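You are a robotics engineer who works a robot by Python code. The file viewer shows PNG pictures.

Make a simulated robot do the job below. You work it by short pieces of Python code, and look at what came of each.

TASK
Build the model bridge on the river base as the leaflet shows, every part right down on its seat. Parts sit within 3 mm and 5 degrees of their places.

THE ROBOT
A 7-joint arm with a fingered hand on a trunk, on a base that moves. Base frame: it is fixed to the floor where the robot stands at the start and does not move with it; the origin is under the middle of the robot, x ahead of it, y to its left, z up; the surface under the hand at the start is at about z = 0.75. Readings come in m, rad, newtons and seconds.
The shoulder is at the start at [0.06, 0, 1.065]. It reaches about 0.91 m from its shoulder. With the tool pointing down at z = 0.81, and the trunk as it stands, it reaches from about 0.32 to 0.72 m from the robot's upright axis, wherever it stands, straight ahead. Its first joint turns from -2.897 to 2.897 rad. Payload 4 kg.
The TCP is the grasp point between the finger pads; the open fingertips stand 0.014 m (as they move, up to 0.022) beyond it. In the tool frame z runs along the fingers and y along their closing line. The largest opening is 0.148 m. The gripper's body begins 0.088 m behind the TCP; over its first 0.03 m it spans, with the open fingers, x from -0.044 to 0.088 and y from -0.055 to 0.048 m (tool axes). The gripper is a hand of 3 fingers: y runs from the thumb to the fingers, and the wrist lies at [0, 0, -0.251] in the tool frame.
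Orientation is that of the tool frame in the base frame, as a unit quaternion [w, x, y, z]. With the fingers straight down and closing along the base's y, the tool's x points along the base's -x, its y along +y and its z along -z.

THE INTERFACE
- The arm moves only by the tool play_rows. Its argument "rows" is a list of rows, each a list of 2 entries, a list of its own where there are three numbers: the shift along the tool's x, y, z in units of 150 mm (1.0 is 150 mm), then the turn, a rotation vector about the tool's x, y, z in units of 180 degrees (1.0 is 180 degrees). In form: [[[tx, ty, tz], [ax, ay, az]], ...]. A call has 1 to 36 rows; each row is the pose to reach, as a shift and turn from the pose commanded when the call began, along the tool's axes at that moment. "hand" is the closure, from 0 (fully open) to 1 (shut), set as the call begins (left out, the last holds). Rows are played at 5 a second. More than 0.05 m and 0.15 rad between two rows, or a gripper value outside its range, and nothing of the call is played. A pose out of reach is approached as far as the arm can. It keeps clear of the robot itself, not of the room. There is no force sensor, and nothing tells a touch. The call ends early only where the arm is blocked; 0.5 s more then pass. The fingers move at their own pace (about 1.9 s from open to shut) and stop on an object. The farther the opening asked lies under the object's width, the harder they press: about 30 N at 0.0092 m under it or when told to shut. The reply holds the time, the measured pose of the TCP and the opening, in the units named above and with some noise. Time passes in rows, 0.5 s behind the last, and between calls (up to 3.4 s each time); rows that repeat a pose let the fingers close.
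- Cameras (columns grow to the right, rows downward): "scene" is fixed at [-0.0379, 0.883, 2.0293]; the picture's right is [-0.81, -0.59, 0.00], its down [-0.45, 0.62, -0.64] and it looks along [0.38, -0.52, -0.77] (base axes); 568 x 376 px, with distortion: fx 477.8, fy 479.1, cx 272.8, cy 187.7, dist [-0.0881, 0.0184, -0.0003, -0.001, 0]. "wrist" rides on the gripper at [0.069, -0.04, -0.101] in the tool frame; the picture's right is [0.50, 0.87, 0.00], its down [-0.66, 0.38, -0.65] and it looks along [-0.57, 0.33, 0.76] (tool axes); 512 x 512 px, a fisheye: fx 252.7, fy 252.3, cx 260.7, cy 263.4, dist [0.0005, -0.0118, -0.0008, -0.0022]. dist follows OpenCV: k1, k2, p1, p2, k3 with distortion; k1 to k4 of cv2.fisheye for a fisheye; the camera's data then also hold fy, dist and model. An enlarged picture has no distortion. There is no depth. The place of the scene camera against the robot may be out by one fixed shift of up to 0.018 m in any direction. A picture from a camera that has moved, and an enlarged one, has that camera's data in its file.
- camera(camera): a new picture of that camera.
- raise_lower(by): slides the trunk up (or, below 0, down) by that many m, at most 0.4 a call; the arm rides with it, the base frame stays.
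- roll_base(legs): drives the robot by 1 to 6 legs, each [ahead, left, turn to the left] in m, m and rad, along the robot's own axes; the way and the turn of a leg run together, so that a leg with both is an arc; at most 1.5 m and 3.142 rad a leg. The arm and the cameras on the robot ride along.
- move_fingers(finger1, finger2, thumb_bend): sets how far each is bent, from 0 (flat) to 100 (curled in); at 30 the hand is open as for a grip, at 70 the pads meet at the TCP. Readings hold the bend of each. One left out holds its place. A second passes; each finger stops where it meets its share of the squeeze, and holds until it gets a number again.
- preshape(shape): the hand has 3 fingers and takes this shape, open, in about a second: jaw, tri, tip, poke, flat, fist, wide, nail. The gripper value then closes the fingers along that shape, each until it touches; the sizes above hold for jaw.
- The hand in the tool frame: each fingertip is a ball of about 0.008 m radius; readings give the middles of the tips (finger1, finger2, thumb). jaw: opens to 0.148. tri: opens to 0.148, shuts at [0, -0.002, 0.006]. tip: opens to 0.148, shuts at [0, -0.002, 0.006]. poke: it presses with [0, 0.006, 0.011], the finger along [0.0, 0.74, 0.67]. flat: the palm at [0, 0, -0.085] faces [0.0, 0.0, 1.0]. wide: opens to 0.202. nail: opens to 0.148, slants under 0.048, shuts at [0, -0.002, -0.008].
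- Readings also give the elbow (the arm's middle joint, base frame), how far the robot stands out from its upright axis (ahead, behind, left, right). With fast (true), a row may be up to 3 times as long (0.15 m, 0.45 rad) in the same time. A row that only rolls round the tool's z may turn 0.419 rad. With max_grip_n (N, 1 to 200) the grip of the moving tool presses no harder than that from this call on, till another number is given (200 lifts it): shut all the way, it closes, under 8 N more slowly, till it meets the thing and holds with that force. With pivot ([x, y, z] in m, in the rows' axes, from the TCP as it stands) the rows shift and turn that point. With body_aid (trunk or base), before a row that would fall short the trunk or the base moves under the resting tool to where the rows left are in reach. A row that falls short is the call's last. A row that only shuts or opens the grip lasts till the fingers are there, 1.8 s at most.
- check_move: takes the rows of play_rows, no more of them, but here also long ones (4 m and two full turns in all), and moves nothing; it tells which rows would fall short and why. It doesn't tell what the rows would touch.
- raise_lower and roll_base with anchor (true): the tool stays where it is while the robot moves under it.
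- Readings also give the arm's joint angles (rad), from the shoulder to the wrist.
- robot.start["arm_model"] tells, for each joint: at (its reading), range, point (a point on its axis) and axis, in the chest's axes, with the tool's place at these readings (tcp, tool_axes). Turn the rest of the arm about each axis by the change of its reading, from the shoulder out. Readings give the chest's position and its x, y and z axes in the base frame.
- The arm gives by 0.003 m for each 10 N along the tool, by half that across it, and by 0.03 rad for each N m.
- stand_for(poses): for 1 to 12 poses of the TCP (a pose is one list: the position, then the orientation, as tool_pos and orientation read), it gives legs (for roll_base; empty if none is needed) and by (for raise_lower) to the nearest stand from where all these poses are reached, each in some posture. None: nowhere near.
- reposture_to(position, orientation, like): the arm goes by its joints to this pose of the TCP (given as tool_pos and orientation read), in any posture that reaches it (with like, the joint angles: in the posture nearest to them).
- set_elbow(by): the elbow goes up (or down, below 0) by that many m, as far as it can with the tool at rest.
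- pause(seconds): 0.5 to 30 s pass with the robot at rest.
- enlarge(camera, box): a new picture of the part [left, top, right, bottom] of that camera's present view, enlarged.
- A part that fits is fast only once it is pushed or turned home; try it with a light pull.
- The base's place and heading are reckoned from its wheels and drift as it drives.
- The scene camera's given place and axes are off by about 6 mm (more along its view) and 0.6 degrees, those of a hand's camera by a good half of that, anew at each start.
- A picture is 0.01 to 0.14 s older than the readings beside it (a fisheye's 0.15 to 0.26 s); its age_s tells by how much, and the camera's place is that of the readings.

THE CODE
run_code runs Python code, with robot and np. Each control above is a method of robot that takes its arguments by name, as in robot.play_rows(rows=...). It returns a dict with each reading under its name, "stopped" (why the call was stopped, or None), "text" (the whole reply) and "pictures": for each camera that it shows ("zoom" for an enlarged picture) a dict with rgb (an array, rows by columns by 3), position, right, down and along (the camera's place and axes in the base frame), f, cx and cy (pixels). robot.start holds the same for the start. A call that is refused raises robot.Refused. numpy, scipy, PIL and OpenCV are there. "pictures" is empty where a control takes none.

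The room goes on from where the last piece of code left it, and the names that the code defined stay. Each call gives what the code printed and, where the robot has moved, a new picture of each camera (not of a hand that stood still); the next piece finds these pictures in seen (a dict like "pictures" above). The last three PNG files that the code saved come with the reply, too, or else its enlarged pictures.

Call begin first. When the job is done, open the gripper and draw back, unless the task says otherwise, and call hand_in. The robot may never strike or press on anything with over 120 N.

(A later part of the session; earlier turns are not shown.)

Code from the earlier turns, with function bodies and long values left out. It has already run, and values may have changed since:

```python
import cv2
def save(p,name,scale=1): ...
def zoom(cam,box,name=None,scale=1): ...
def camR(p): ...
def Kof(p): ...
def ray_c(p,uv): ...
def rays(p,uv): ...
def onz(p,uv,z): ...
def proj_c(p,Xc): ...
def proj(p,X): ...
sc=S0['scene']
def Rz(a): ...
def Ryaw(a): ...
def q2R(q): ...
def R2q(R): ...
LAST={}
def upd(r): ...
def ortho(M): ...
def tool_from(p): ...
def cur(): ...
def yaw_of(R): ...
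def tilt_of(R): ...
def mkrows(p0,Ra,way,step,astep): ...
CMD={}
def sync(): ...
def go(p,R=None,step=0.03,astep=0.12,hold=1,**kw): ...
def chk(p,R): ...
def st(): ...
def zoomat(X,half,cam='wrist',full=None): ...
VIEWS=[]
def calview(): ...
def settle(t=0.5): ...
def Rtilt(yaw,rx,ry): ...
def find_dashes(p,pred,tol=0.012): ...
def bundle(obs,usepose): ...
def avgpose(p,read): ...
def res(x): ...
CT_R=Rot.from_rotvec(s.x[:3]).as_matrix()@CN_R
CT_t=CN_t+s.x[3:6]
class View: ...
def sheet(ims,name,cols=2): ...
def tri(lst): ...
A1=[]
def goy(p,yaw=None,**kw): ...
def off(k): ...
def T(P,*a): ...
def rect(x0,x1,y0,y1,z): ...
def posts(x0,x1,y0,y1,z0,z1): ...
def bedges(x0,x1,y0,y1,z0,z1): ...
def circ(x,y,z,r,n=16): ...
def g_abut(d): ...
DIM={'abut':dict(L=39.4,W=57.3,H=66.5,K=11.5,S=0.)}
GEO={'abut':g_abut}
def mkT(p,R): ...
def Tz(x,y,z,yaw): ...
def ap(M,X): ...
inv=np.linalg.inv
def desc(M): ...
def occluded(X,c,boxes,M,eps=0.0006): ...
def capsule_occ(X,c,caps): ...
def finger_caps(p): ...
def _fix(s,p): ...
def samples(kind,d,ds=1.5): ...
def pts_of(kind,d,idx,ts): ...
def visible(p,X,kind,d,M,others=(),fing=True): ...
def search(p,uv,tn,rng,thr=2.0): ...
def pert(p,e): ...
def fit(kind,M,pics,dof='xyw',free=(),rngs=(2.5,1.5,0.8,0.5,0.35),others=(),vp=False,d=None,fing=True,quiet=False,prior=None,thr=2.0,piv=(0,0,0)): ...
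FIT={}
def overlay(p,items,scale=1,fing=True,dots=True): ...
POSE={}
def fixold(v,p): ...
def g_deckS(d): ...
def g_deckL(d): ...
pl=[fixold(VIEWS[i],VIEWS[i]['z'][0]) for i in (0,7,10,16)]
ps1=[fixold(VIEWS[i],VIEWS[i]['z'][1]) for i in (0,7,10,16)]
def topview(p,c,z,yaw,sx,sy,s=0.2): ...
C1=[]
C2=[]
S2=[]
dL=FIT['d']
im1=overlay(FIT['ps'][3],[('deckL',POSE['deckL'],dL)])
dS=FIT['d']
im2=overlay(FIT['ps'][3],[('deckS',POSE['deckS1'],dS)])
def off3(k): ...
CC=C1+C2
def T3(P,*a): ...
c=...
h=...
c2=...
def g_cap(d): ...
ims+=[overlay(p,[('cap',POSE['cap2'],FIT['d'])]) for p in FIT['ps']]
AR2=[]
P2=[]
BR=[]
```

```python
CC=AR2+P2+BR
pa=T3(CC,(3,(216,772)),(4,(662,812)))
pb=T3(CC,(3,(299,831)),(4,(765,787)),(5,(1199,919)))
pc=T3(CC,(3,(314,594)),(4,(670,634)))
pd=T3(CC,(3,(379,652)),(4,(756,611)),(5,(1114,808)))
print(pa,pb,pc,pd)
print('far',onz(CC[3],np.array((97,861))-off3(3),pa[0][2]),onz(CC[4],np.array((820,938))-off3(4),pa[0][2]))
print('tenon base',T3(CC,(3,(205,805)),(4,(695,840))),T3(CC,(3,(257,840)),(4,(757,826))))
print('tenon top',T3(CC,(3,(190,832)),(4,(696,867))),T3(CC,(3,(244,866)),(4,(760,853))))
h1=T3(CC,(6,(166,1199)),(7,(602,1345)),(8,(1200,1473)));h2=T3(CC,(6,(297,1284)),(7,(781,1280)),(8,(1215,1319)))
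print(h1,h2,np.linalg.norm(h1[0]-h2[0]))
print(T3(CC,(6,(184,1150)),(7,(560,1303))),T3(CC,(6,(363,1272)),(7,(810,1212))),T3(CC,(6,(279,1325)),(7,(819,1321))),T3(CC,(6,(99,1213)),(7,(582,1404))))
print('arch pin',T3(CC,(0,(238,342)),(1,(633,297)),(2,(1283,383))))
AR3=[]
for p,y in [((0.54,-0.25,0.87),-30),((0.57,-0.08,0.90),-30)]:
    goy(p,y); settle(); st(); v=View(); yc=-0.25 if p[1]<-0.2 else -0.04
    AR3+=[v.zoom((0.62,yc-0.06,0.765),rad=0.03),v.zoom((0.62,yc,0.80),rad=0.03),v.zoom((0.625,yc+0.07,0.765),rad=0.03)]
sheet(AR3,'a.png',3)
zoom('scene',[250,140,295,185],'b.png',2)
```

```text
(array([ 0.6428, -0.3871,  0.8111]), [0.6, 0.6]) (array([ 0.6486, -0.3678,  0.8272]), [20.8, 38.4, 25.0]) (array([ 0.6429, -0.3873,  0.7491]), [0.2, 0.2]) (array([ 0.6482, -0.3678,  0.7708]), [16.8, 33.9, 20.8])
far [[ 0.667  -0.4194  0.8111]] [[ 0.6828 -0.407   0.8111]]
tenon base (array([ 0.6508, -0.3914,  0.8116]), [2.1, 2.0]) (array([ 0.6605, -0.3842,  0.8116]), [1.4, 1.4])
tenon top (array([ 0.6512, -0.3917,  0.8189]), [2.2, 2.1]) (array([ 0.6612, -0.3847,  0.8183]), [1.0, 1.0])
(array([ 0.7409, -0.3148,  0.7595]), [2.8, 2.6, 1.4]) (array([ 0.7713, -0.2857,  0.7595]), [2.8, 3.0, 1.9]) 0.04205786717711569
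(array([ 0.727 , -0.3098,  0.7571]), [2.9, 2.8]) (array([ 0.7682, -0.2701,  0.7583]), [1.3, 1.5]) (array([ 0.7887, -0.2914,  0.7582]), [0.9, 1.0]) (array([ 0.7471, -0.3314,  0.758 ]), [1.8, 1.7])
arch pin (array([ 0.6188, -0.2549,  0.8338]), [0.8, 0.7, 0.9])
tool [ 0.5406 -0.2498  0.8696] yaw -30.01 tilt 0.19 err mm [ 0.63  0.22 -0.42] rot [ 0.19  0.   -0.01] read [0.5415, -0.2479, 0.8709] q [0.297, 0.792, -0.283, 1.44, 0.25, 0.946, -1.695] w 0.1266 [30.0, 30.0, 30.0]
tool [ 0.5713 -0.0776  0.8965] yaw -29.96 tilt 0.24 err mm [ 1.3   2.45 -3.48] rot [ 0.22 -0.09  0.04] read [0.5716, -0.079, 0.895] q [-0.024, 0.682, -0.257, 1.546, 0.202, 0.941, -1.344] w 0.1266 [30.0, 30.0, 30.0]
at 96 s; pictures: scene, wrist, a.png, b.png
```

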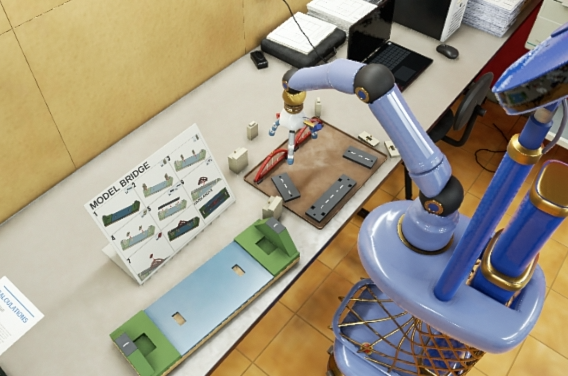

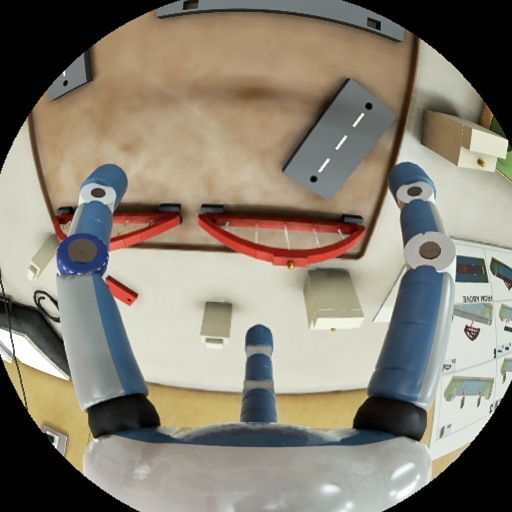

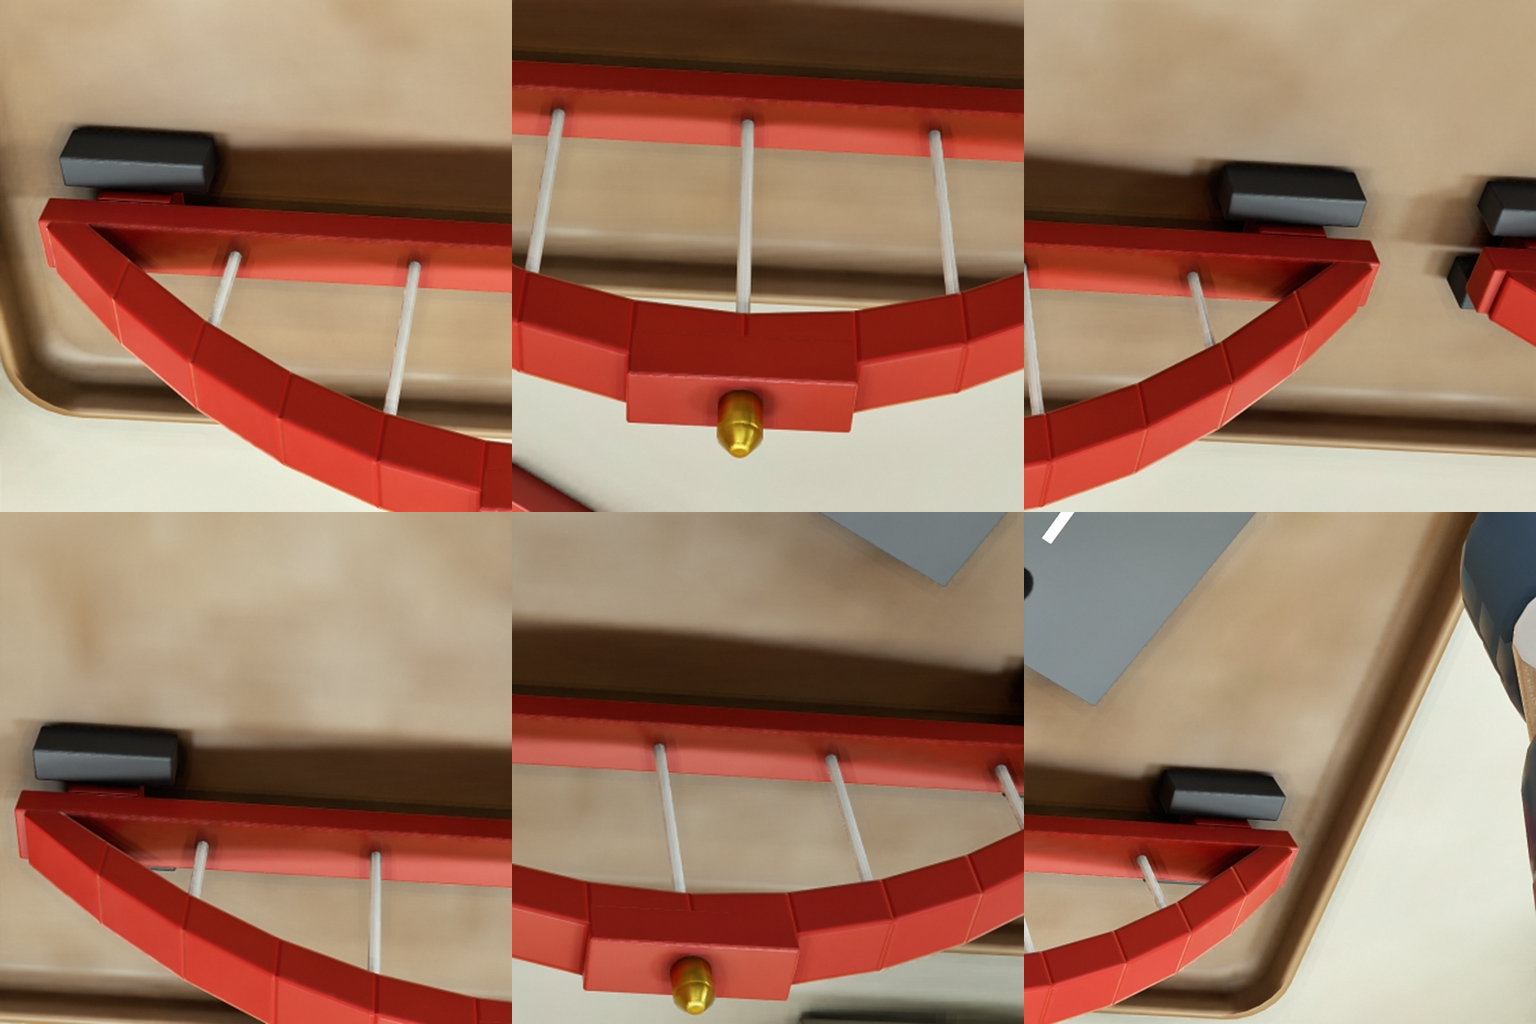

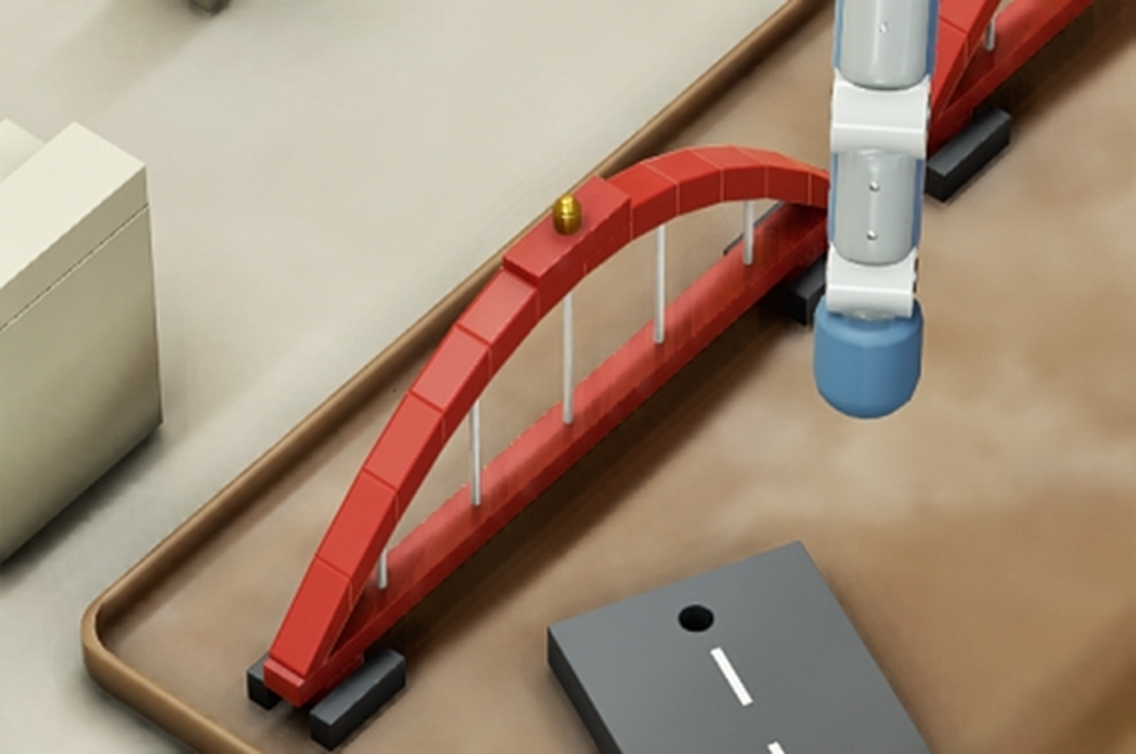

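```python
goy((0.36,0.10,1.0),-270+0) if False else None
goy((0.38,0.08,1.0),50); settle(); st(); v=View()
save(v.full,'a.png',2)
z=v.box([300,60,500,330]); save(z,'b.png',2)
print(onz(VIEWS[6]['full'],[(45,240)],0.02))
print(LAST['stands out'],LAST['robot x, y, heading'])
```

```text
tool [0.3803 0.0799 0.9992] yaw 49.80 tilt 0.29 err mm [ 0.29 -0.1  -0.81] rot [ 0.28 -0.08 -0.2 ] read [0.38, 0.0788, 0.9997] q [-0.213, 0.021, 0.028, 2.161, 0.003, 0.956, -2.203] w 0.1266 [30.0, 30.0, 30.0]
[[-0.7663  0.819   0.02  ]]
[0.456, 0.285, 0.324, 0.261] [-0.0024, -0.0029, -0.002]
at 99 s; pictures: scene, wrist, a.png, b.png
```

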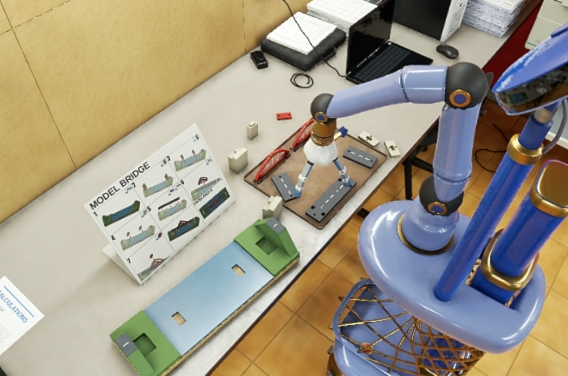

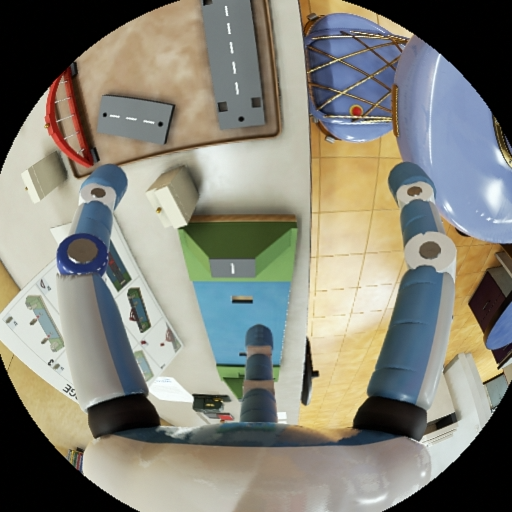

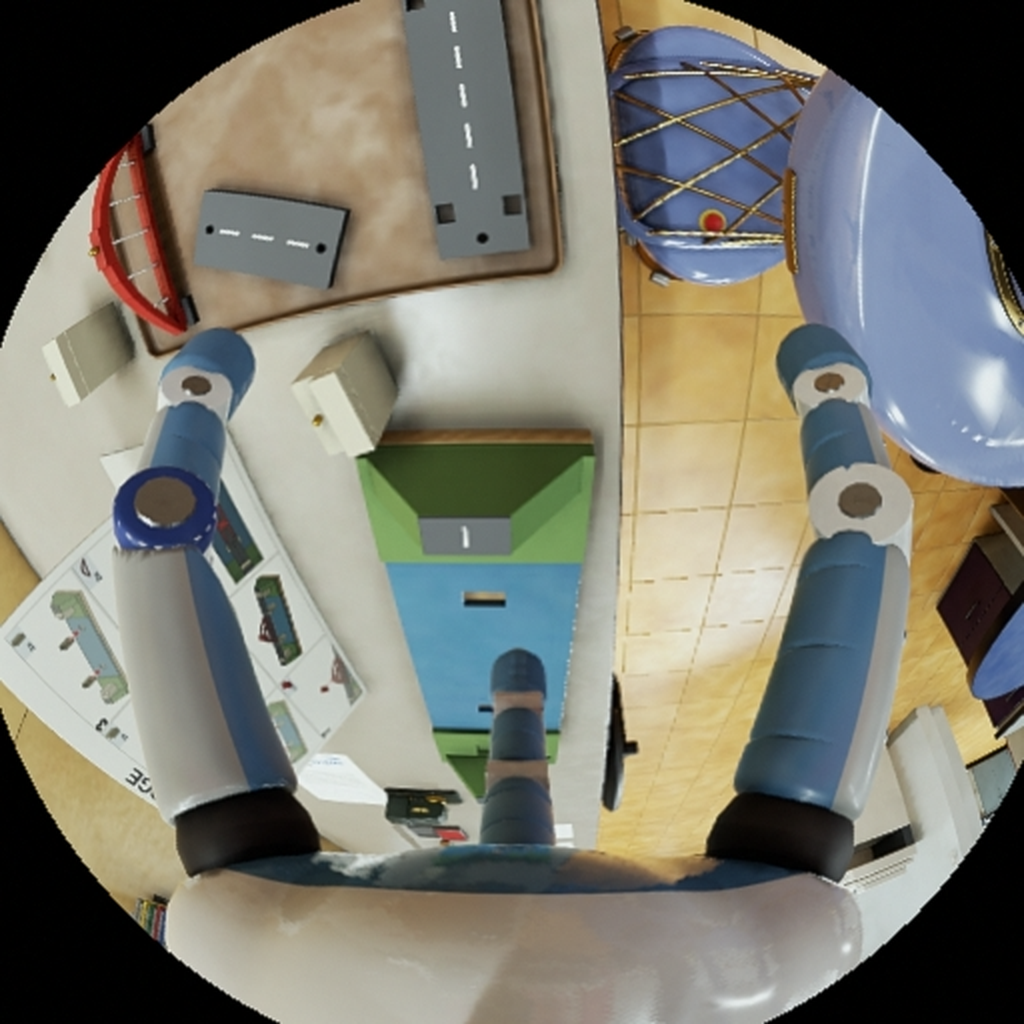

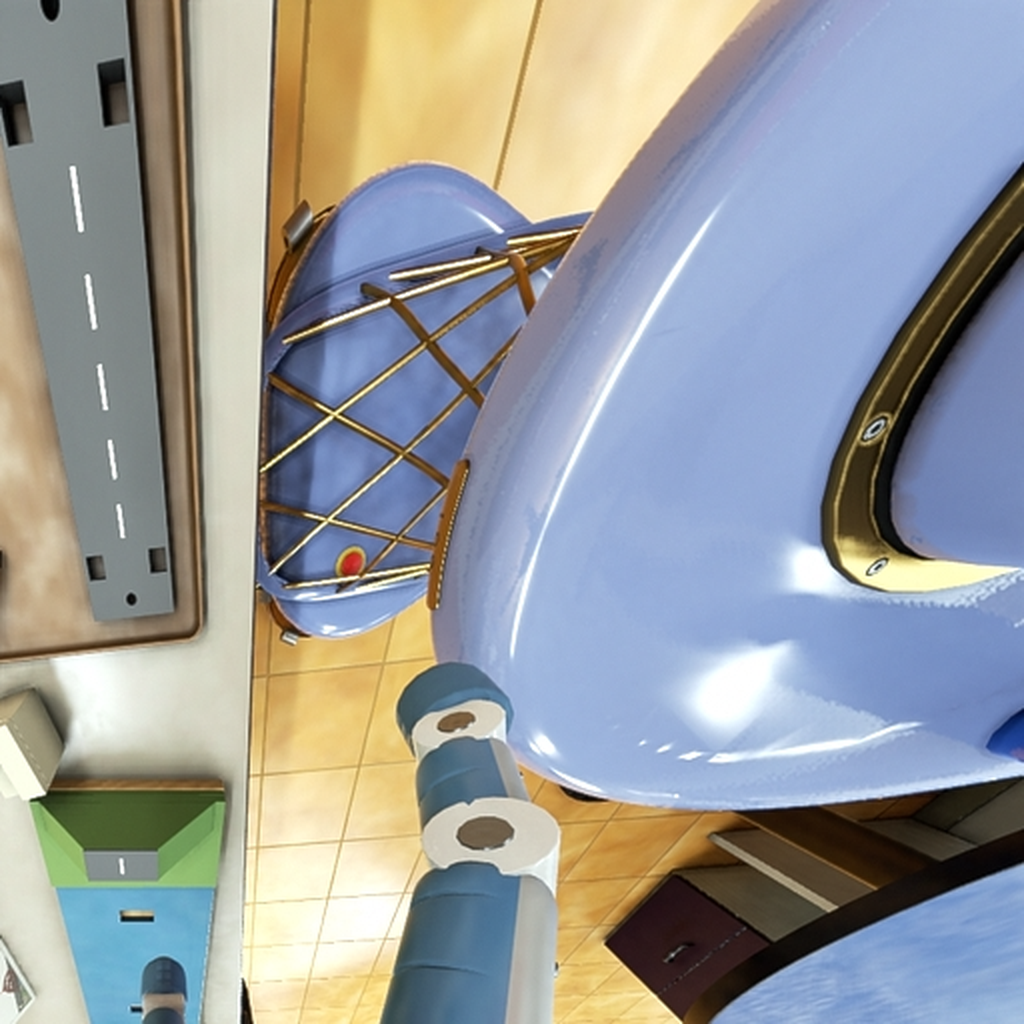

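```python
print(onz(sc,[(360,213),(368,214)],0.03),onz(sc,[(408,190)],0.03))
goy((0.45,0.05,0.98),-60)
upd(robot.raise_lower(by=0.03))
r=upd(robot.roll_base(legs=[[0.08,0.22,0]])); print(r['text'])
def resync():
    settle(); v=View(); CMD['p']=v.p.copy(); CMD['R']=v.R.copy(); y=yaw_of(v.R); CMD['yaw']=y+360*np.round((CMD['yaw']-y)/360)
resync(); st()
BV=[]
for p,y in [((0.46,0.30,0.93),-100),((0.47,0.36,0.90),-30),((0.50,0.55,0.90),-30),((0.50,0.62,0.93),30)]:
    goy(p,y); settle(); st(); v=View(); BV.append(v)
    if p[1]<0.45: v.zoom((0.445,0.243,0.79),rad=0.06); v.zoom((0.465,0.354,0.78),rad=0.04)
    else: v.zoom((0.524,0.68,0.79),rad=0.06); v.zoom((0.503,0.568,0.78),rad=0.04)
sheet([v.z[0] for v in BV],'a.png');sheet([v.z[1] for v in BV],'b.png')
```

```text
[[ 0.474  -0.5988  0.03  ]
 [ 0.4366 -0.6177  0.03  ]] [[ 0.3367 -0.8914  0.03  ]]
clock: 105.5
tool_pos: [0.5311, 0.268, 1.0106]
orientation: [-0.002, 0.503, 0.864, 0.001]
width: 0.1266
shape: fingers
bend: [30.0, 30.0, 30.0]
fingertips: [[0.0713, 0.0411, 0.0065], [-0.0713, 0.041, 0.0057], [-0.0003, -0.082, 0.0058]]
joint angles: [-0.284, 0.222, -0.182, 1.972, 0.051, 0.955, -0.443]
elbow: [0.2498, 0.245, 1.4168]
trunk travel left (down, up): [-0.533, 0.057]
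robot x, y, heading: [0.0811, 0.2173, -0.003]
stands out: [0.532, 0.339, 0.328, 0.328]
chest position: [0.08, 0.2197, 1.0969]
chest axes: [[1.0, -0.0031, 0.0003], [0.0031, 1.0, 0.0006], [-0.0003, -0.0006, 1.0]]
tool [0.5311 0.2694 1.0098] yaw -60.23 tilt 0.21 err mm [0.15 0.15 0.58] rot [-0.   -0.03  0.07] read [0.5308, 0.2691, 1.0086] q [-0.284, 0.222, -0.182, 1.972, 0.052, 0.953, -0.443] w 0.1266 [30.0, 30.0, 30.0]
tool [0.4602 0.3    0.9298] yaw -99.76 tilt 0.39 err mm [ 0.24  0.01 -0.18] rot [-0.39 -0.05  0.24] read [0.4605, 0.2995, 0.9305] q [-0.457, 0.222, -0.223, 2.285, 0.072, 0.642, 0.351] w 0.1266 [30.0, 30.0, 30.0]
tool [0.4709 0.3584 0.9009] yaw -29.96 tilt 0.13 err mm [ 0.95 -1.57  0.89] rot [-0.13 -0.    0.04] read [0.4706, 0.3578, 0.9011] q [-0.339, 0.349, 0.072, 2.211, -0.047, 0.583, -0.607] w 0.1266 [30.0, 30.0, 30.0]
tool [0.5003 0.5493 0.9012] yaw -29.95 tilt 0.16 err mm [ 0.3  -0.67  1.18] rot [-0.14  0.08  0.05] read [0.5002, 0.5475, 0.901] q [-0.691, 0.632, 0.072, 1.702, -0.059, 0.812, -0.262] w 0.1266 [30.0, 30.0, 30.0]
tool [0.4979 0.6188 0.9293] yaw 29.85 tilt 0.17 err mm [-2.14 -1.16 -0.71] rot [-0.01 -0.17 -0.15] read [0.4998, 0.6207, 0.9292] q [-0.627, 0.733, 0.332, 1.452, -0.265, 1.0, -1.072] w 0.1266 [30.0, 30.0, 30.0]
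at 117 s; pictures: scene, wrist, a.png, b.png
```

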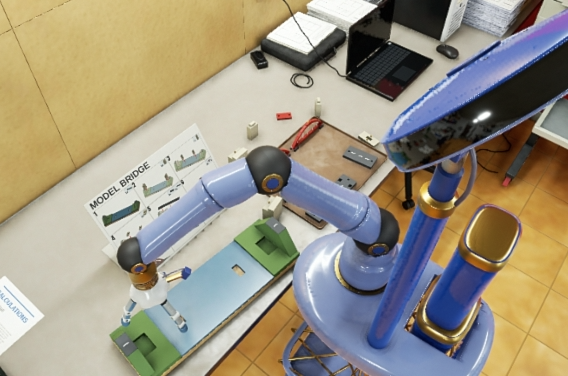

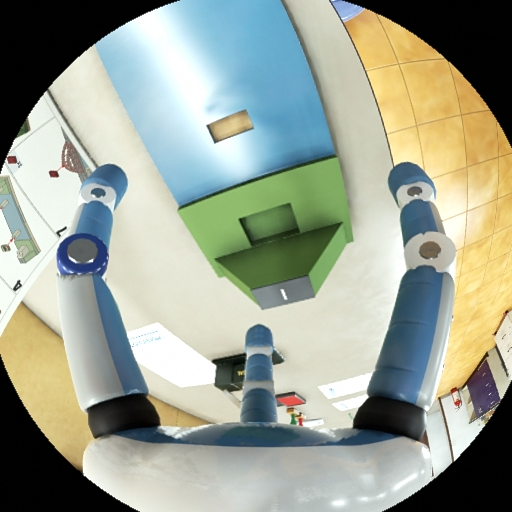

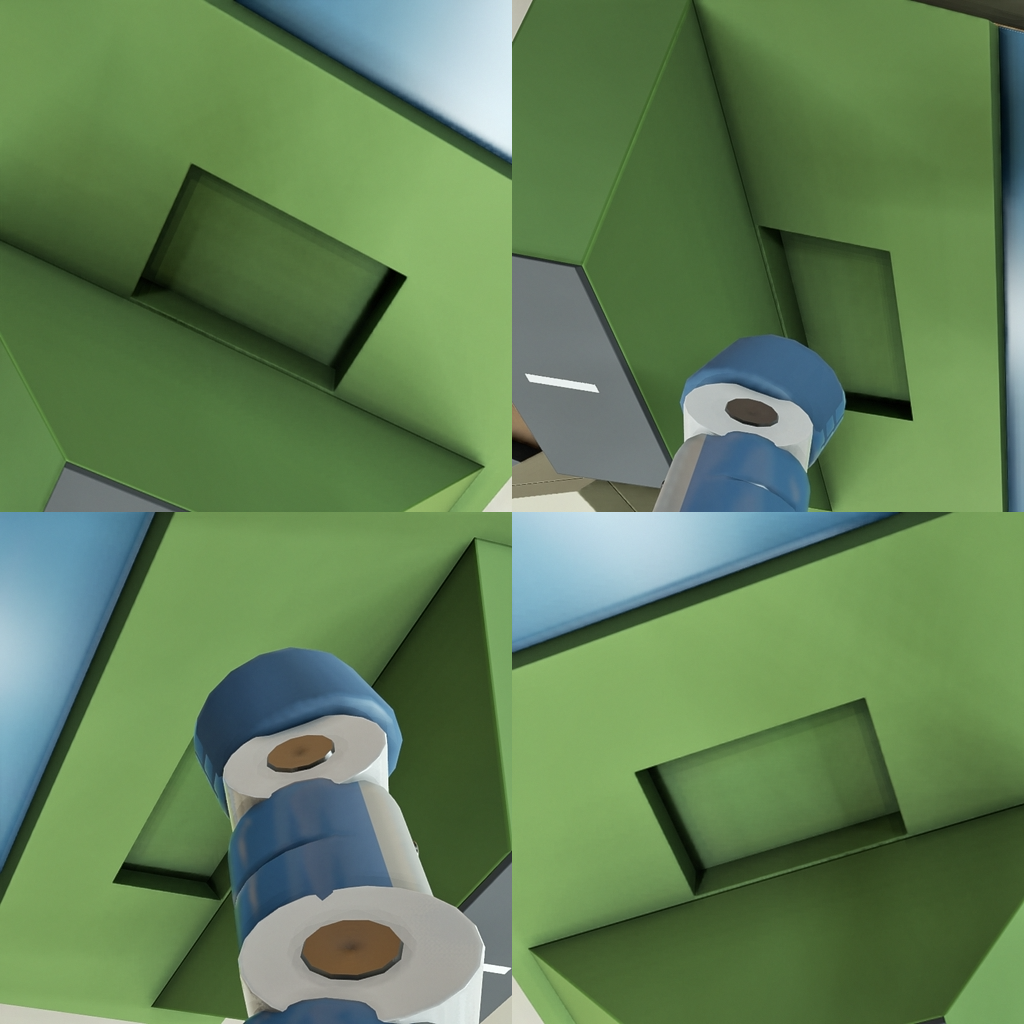

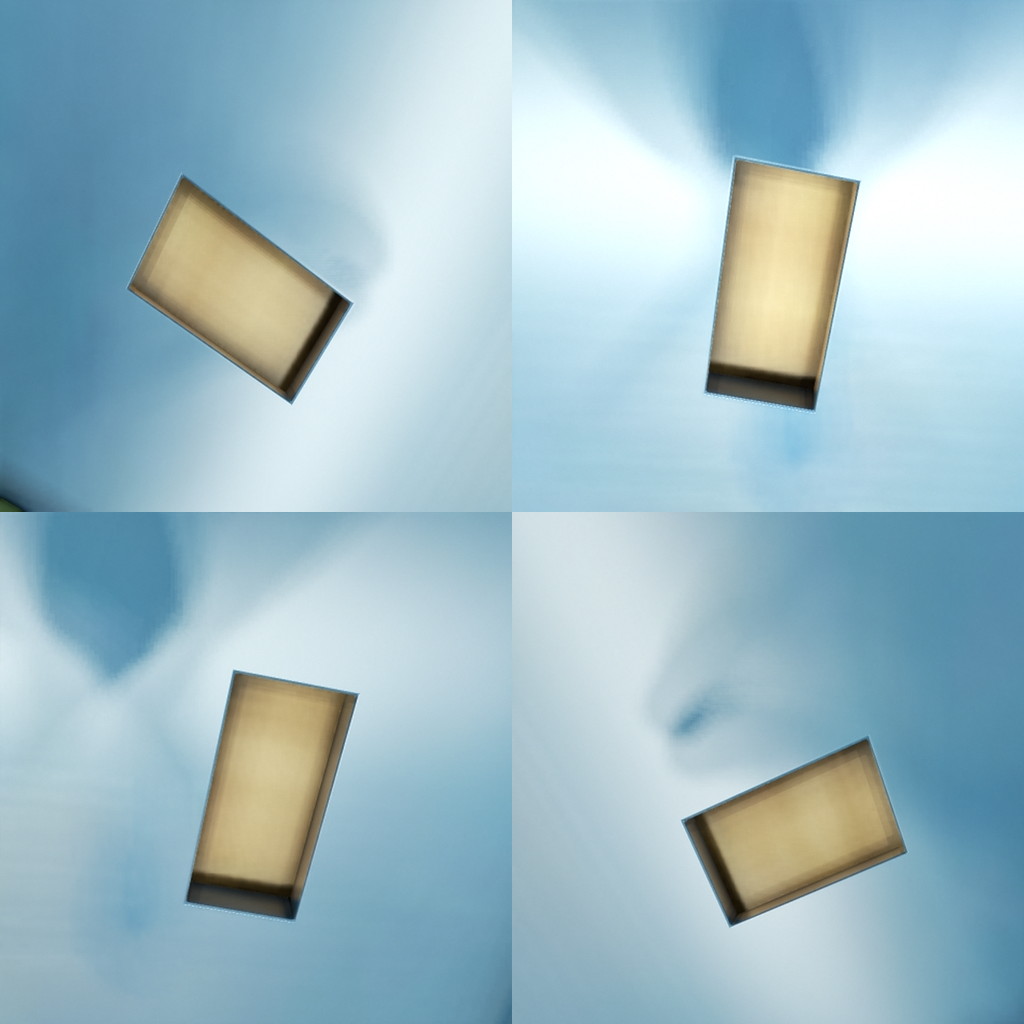

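```python
SA=[v.z[0] for v in BV]; SP=[v.z[1] for v in BV]
pr=[T(SP,(0,(183,174)),(1,(860,181))),T(SP,(0,(354,303)),(1,(815,411))),T(SP,(0,(292,404)),(1,(705,393))),T(SP,(0,(127,289)),(1,(735,155)))]
plf=[T(SP,(2,(358,694)),(3,(906,852))),T(SP,(2,(295,921)),(3,(730,927))),T(SP,(2,(184,903)),(3,(681,820))),T(SP,(2,(234,670)),(3,(868,737)))]
for q in (pr,plf):
    X=np.array([a[0] for a in q]); print(X,X.mean(0),np.linalg.norm(X-np.roll(X,-1,0),axis=1)*1000,[a[1] for a in q])
cr=np.mean([a[0] for a in pr],0); cl=np.mean([a[0] for a in plf],0)
yb=np.degrees(np.arctan2(*(cl-cr)[1::-1])); print(np.linalg.norm(cl-cr),yb)
MB=Tz(*((cr+cl)/2)[:2],0.7517,yb); Bi=inv(MB)
def loc(X): return (ap(Bi,X)*1000).round(1)
print('R sock',[loc(T(SA,*a)[0]) for a in [((0,(192,163)),(1,(890,251))),((0,(408,277)),(1,(913,420))),((0,(132,295)),(1,(759,226)))]])
print('R sock floor',loc(T(SA,(0,(159,285)),(1,(782,232)))[0]))
print('L sock',[loc(T(SA,*a)[0]) for a in [((2,(112,882)),(3,(635,772))),((2,(221,899)),(3,(695,895)))]])
print('L sock floor',loc(T(SA,(2,(212,877)),(3,(705,869)))[0]))
print('ramp foot',loc(T(SA,(2,(152,1005)),(3,(529,948)))[0]),'ramp top',loc(T(SA,(0,(67,463)),(1,(581,266)))[0]))
print('pier floor',loc(T(SP,(0,(278,392)),(1,(712,374)))[0]),loc(T(SP,(2,(192,884)),(3,(740,908)))[0]))
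f=BV[3].full
print('bank',loc(onz(f,[(178,208),(337,155),(352,241),(219,278)],0.7925)))
print('ramp',loc(onz(f,[(254,289),(308,275),(315,296),(262,309)],0.8607)))
sheet([topview(f,ap(MB,(0.2,0,0)),0.7925,yb,110,110,0.25)],'a.png',1)
```

```text
[[0.4462 0.369  0.789 ]
 [0.4861 0.3619 0.7878]
 [0.482  0.3417 0.7892]
 [0.4424 0.3486 0.7884]] [0.4642 0.3553 0.7886] [40.5698 20.6911 40.2531 20.7164] [[0.5, 0.5], [0.4, 0.3], [0.8, 0.8], [0.8, 0.8]]
[[0.4861 0.5865 0.7811]
 [0.5265 0.5792 0.782 ]
 [0.5227 0.5582 0.7825]
 [0.4822 0.5657 0.7814]] [0.5044 0.5724 0.7817] [41.0485 21.341  41.1663 21.1788] [[2.1, 1.9], [2.3, 2.2], [2.1, 2.3], [3.1, 3.0]]
0.22087635983250914 79.5000323316997
R sock [array([-202.3,   28. ,   46.5]), array([-202.8,  -29.7,   44.9]), array([-241.1,   27.8,   47.3])]
R sock floor [-248.4   22.1   24.2]
L sock [array([204.7, -28.5,  40.4]), array([245.6, -28.4,  39.8])]
L sock floor [244.9 -25.4  30.2]
ramp foot [248.4 -79.6  38.3] ramp top [-243.5   27.   111.5]
pier floor [-119.9  -15.8   38.8] [106.7 -10.1  50.5]
bank [[168.  -84.6  40.8]
 [167.5  88.7  40.8]
 [276.2  87.3  40.8]
 [278.4 -87.2  40.8]]
ramp [[245.9 -24.1 109. ]
 [245.3  29.2 109. ]
 [276.6  29.7 109. ]
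 [277.4 -27.2 109. ]]
at 117 s; pictures: a.png
```

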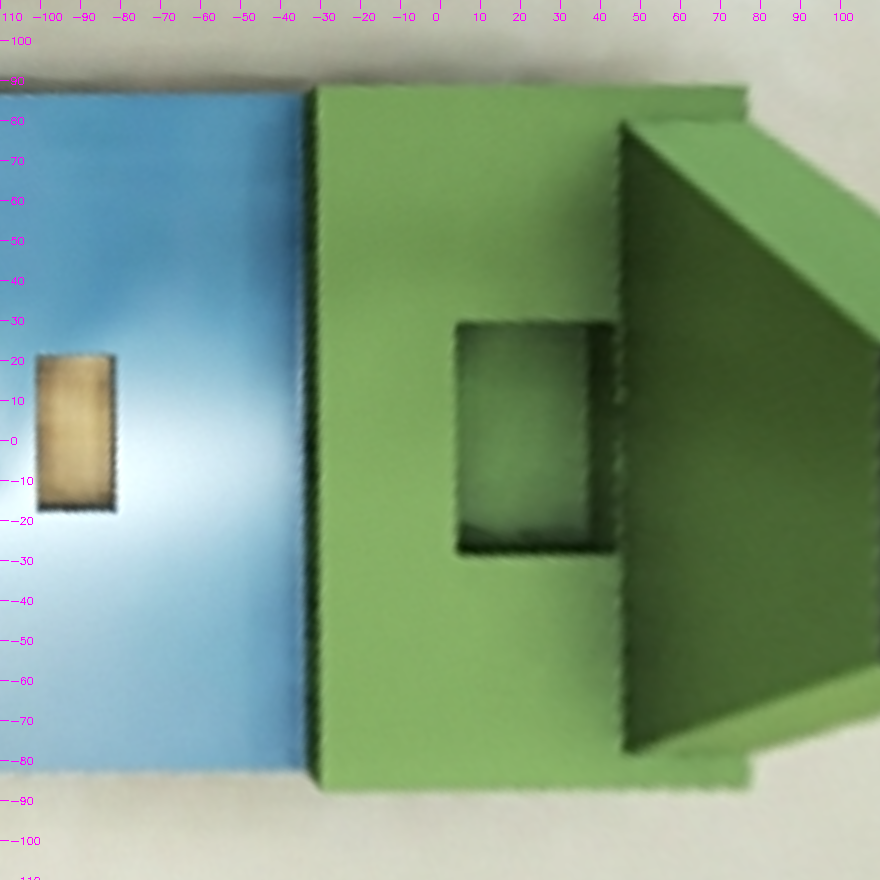

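```python
def g_base(d):
    E=[];B=[]
    w=d['W']/2
    B.append((-d['EX'],d['EX'],-w,w,0,d['HR']))
    for s in(-1,1):
        E+=rect(s*d['PX']-d['PA']/2,s*d['PX']+d['PA']/2,-d['PB']/2,d['PB']/2,d['HR'])
        E+=rect(s*d['AX']-d['AA']/2,s*d['AX']+d['AA']/2,-d['AB']/2,d['AB']/2,d['HB'])
        E+=[((s*d['BX'],-w,d['HB']),(s*d['BX'],w,d['HB']))]
        for y in(-w,w): E+=[((s*d['BX'],y,d['HB']),(s*d['EX'],y,d['HB']))]
        E+=rect(s*d['RX'],s*d['EX'],-d['RW']/2,d['RW']/2,d['HT'])
        xm=s*(d['RX']+d['EX'])/2
        E+=rect(xm-8,xm+8,-1,1,d['HT'])
        for t in(-1,1): E+=[((s*d['RX'],t*d['RW']/2,d['HT']-1),(s*d['RX'],t*d['FW']/2,d['HB']))]
        x0,x1=sorted((s*d['BX'],s*d['EX'])); B.append((x0,x1,-w,w,0,d['HB']))
        x0,x1=sorted((s*d['RX'],s*d['EX']))
        for f in np.linspace(0,1,12):
            hw=(d['RW']+(d['FW']-d['RW'])*f)/2-(0.3 if f>0 else 0); B.append((x0,x1,-hw,hw,0,d['HT']-(f>0)-(d['HT']-1-d['HB'])*f))
    for y in(-w,w): E+=[((-d['BX'],y,d['HR']),(d['BX'],y,d['HR']))]
    return E,B,[]
GEO['base']=g_base
DIM['base']=dict(W=175.,EX=277.,HR=31.,HB=41.,PX=109.5,PA=21.2,PB=41.2,AX=224.,AA=41.2,AB=59.2,BX=169.,RX=245.5,RW=58.,FW=158.,HT=109.5)
pics=SA+SP+[v.full for v in BV]
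MB=fit('base',MB,pics,dof='xyzw',vp=True,rngs=(4,3,2,1.5))
MB=fit('base',MB,pics,dof='xyzw',vp=True,free=tuple(DIM['base']),rngs=(3,2,1.5,0.8,0.5)); dB=FIT['d']
ps=FIT['ps']
sheet([overlay(p,[('base',MB,dB)]) for p in ps],'a.png',4)
```

```text
base (484.4 463.3 752.2) yaw 79.84 lean(0.00 0.00) | pts 5670/6116 inl 2058 med 0.238 sd [0.22 0.22 0.21 0.03] {}
base (485.3 463.6 749.7) yaw 79.81 lean(0.00 0.00) | pts 5313/6122 inl 3560 med 0.084 sd [0.25 0.21 2.81 0.03] {'W': 178.99, 'EX': 279.24, 'HR': 29.98, 'HB': 39.96, 'PX': 110.52, 'PA': 21.53, 'PB': 41.38, 'AX': 226.32, 'AA': 41.07, 'AB': 59.28, 'BX': 171.0, 'RX': 246.9, 'RW': 56.63, 'FW': 162.38, 'HT': 110.93}
at 117 s; pictures: none, as the robot has not moved
```

```python
DIM['cap']=dict(L=35.6,W=75.,H=14.,A=12.8,B=24.6)
def pin_fit(kind,M,pics,xy,zb):
    # pin axis from gold blobs: centroid rays, solved for x,y,z in the part frame
    lst=[]
    for p in pics:
        hsv=cv2.cvtColor(p['rgb'],cv2.COLOR_RGB2HSV).astype(int)
        m=((hsv[...,0]>12)&(hsv[...,0]<32)&(hsv[...,1]>130)).astype(np.uint8)
        m=cv2.morphologyEx(m,cv2.MORPH_CLOSE,np.ones((5,5)))
        n,lab,stt,cen=cv2.connectedComponentsWithStats(m)
        u=proj(p,ap(M,np.array([xy[0],xy[1],zb+4])/1000))[0]
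        c=[i for i in range(1,n) if stt[i,4]>100 and np.linalg.norm(cen[i]-u)<20]
        if c:
            hull=cv2.convexHull(np.argwhere(lab==c[0])[:,::-1].astype(np.int32)); mm=cv2.moments(hull)
            lst.append((p,np.array([mm['m10'],mm['m01']])/mm['m00']))
    X,e=tri(lst); return (ap(inv(M),X)*1000).round(2),e
POSE['cap1']=fit('cap',POSE['cap1'],C1,dof='xyzw',vp=True,rngs=(1,0.5,0.35)); ps=FIT['ps']
print(pin_fit('cap',POSE['cap1'],ps,(11.3,0),14),pin_fit('cap',POSE['cap1'],ps,(-11.3,0),14))
POSE['abut1']=fit('abut',POSE['abut1'],A1,dof='xyzw',vp=True,rngs=(1,0.5,0.35)); ps=FIT['ps']
print(pin_fit('abut',POSE['abut1'],ps,(11.8,0),67))
DIM['base'].update(HR=30.,HB=40.,HT=109.,PX=109.4,AX=223.9,W=177.,EX=276.3,BX=169.2,RX=244.4,RW=56.5,FW=160.5)
fr=('W','EX','PA','PB','AX','AA','AB','BX','RX','RW','FW','HT','HB')
MB[2,3]=0.7517
MB=fit('base',MB,pics,dof='xyzw',vp=True,free=fr,rngs=(3,2,1.5,0.8,0.5)); dB=FIT['d']
ps=FIT['ps']
sheet([overlay(p,[('base',MB,dB)]) for p in ps[:4]],'a.png',2);sheet([overlay(p,[('base',MB,dB)]) for p in ps[8:]],'b.png',2)
```

```text
cap (421.9 -376.4 751.7) yaw 77.99 lean(0.00 0.00) | pts 722/755 inl 616 med 0.022 sd [0.27 0.26 0.25 0.04] {}
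(array([11.9 , -0.05, 16.91]), [0.0, 0.1, 0.1]) (array([-11.81,  -0.05,  16.89]), [0.1, 0.1, 0.1])
abut (509.9 121.4 751.5) yaw 6.31 lean(0.00 0.00) | pts 1097/1399 inl 942 med 0.044 sd [0.22 0.22 0.22 0.04] {}
(array([12.24,  0.12, 70.17]), [4.5, 2.1, 1.0, 3.2])
base (484.7 463.5 752.1) yaw 79.81 lean(0.00 0.00) | pts 5383/6182 inl 3675 med 0.084 sd [0.21 0.21 0.22 0.03] {'W': 177.15, 'EX': 276.41, 'PA': 21.32, 'PB': 40.96, 'AX': 220.71, 'AA': 33.98, 'AB': 58.72, 'BX': 169.27, 'RX': 244.31, 'RW': 55.91, 'FW': 160.81, 'HT': 110.04, 'HB': 39.85}
at 117 s; pictures: a.png, b.png
```

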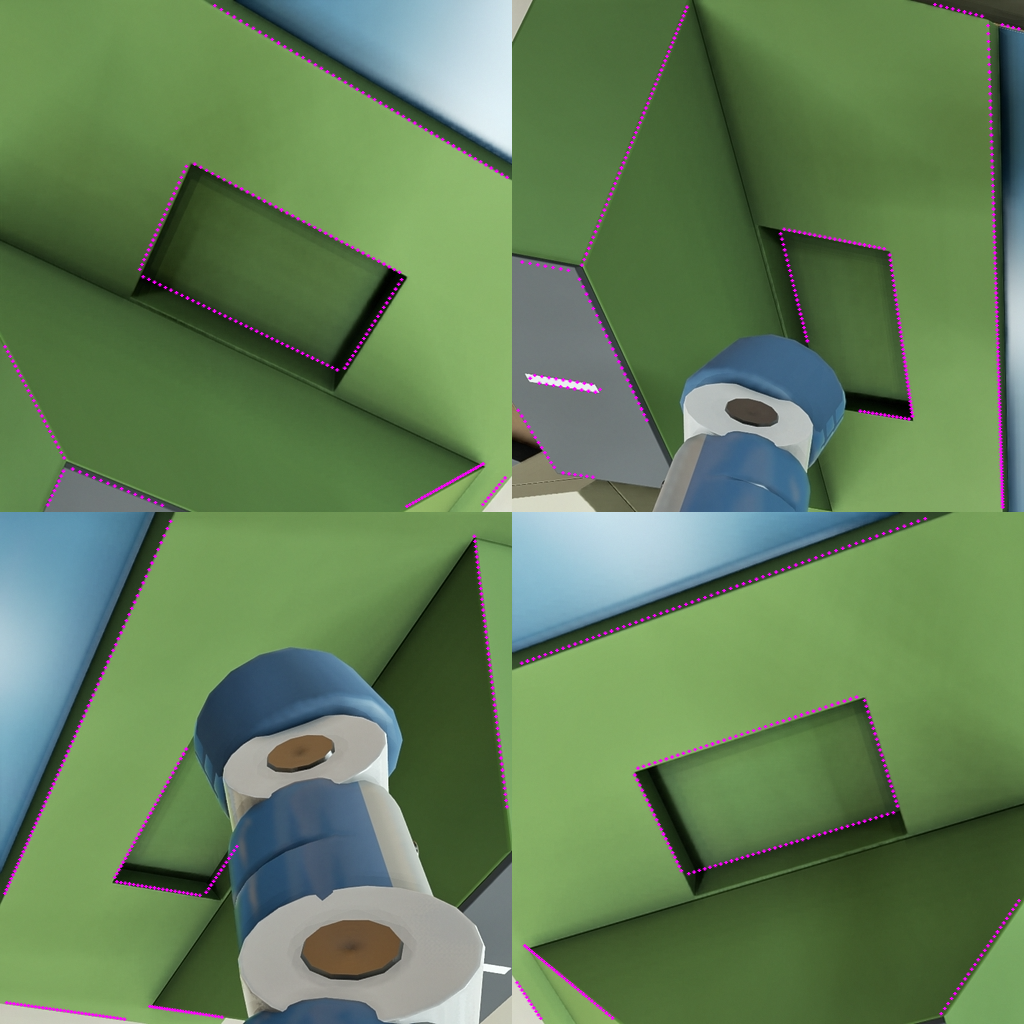

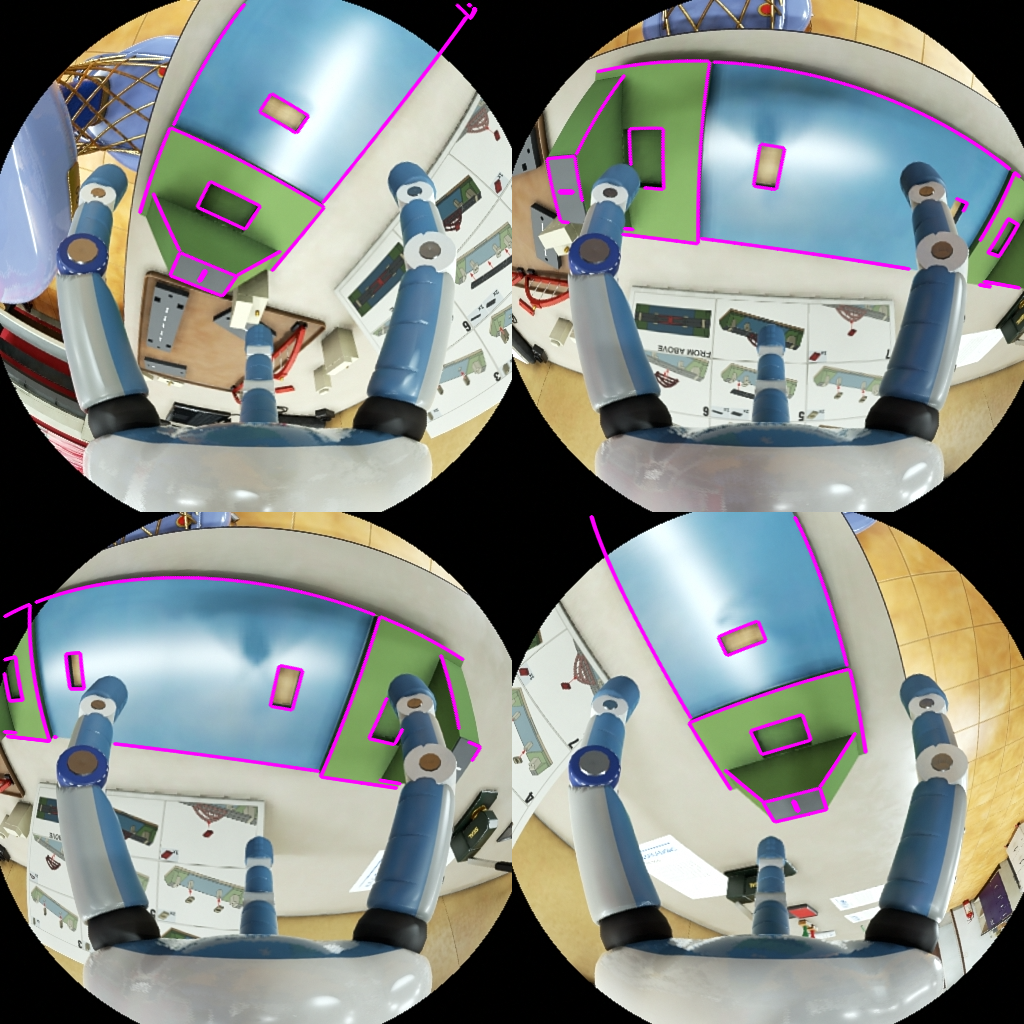

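```python
_gb=g_base
def g_base2(d):
    E,B,_=_gb(d); xo=d['AX']+d['AA']/2
    E=[e for e in E if not(abs(abs(e[0][0])-xo)<1e-6 and abs(abs(e[1][0])-xo)<1e-6)]
    return E,B,[]
GEO['base']=g_base2
DIM['base'].update(HR=30.,HB=40.,HT=109.,PX=110.,AX=225.,W=178.,EX=278.,BX=170.2,RX=245.8,RW=57.,FW=161.6,AA=41.1,AB=59.1,PA=21.2,PB=41.2)
MB=fit('base',MB,pics,dof='xyzw',vp=True,free=('W','EX','PA','PB','AA','AB','BX','RX','RW','FW','HT','HB'),rngs=(1.5,0.8,0.5)); dB=FIT['d']
DIM['deckL'].update(P=98.,QX=78.,L=217.4); DIM['deckS'].update(P=45.5,L=112.8)
goy((0.48,0.45,0.98),-30)
FP=[]
for b in (30,40,50,58,66):
    upd(robot.move_fingers(finger1=b,finger2=b,thumb_bend=b)); settle(); v=View(); FP.append(v.box([40,130,290,380]))
sheet(FP,'a.png',3)
```

```text
base (485.2 463.4 750.4) yaw 79.82 lean(0.00 0.00) | pts 5016/5889 inl 3542 med 0.071 sd [0.21 0.21 0.22 0.03] {'W': 178.5, 'EX': 278.9, 'PA': 21.38, 'PB': 41.28, 'AA': 40.09, 'AB': 59.15, 'BX': 170.27, 'RX': 246.53, 'RW': 56.82, 'FW': 161.68, 'HT': 110.17, 'HB': 39.95}
at 126 s; pictures: scene, wrist, a.png
```

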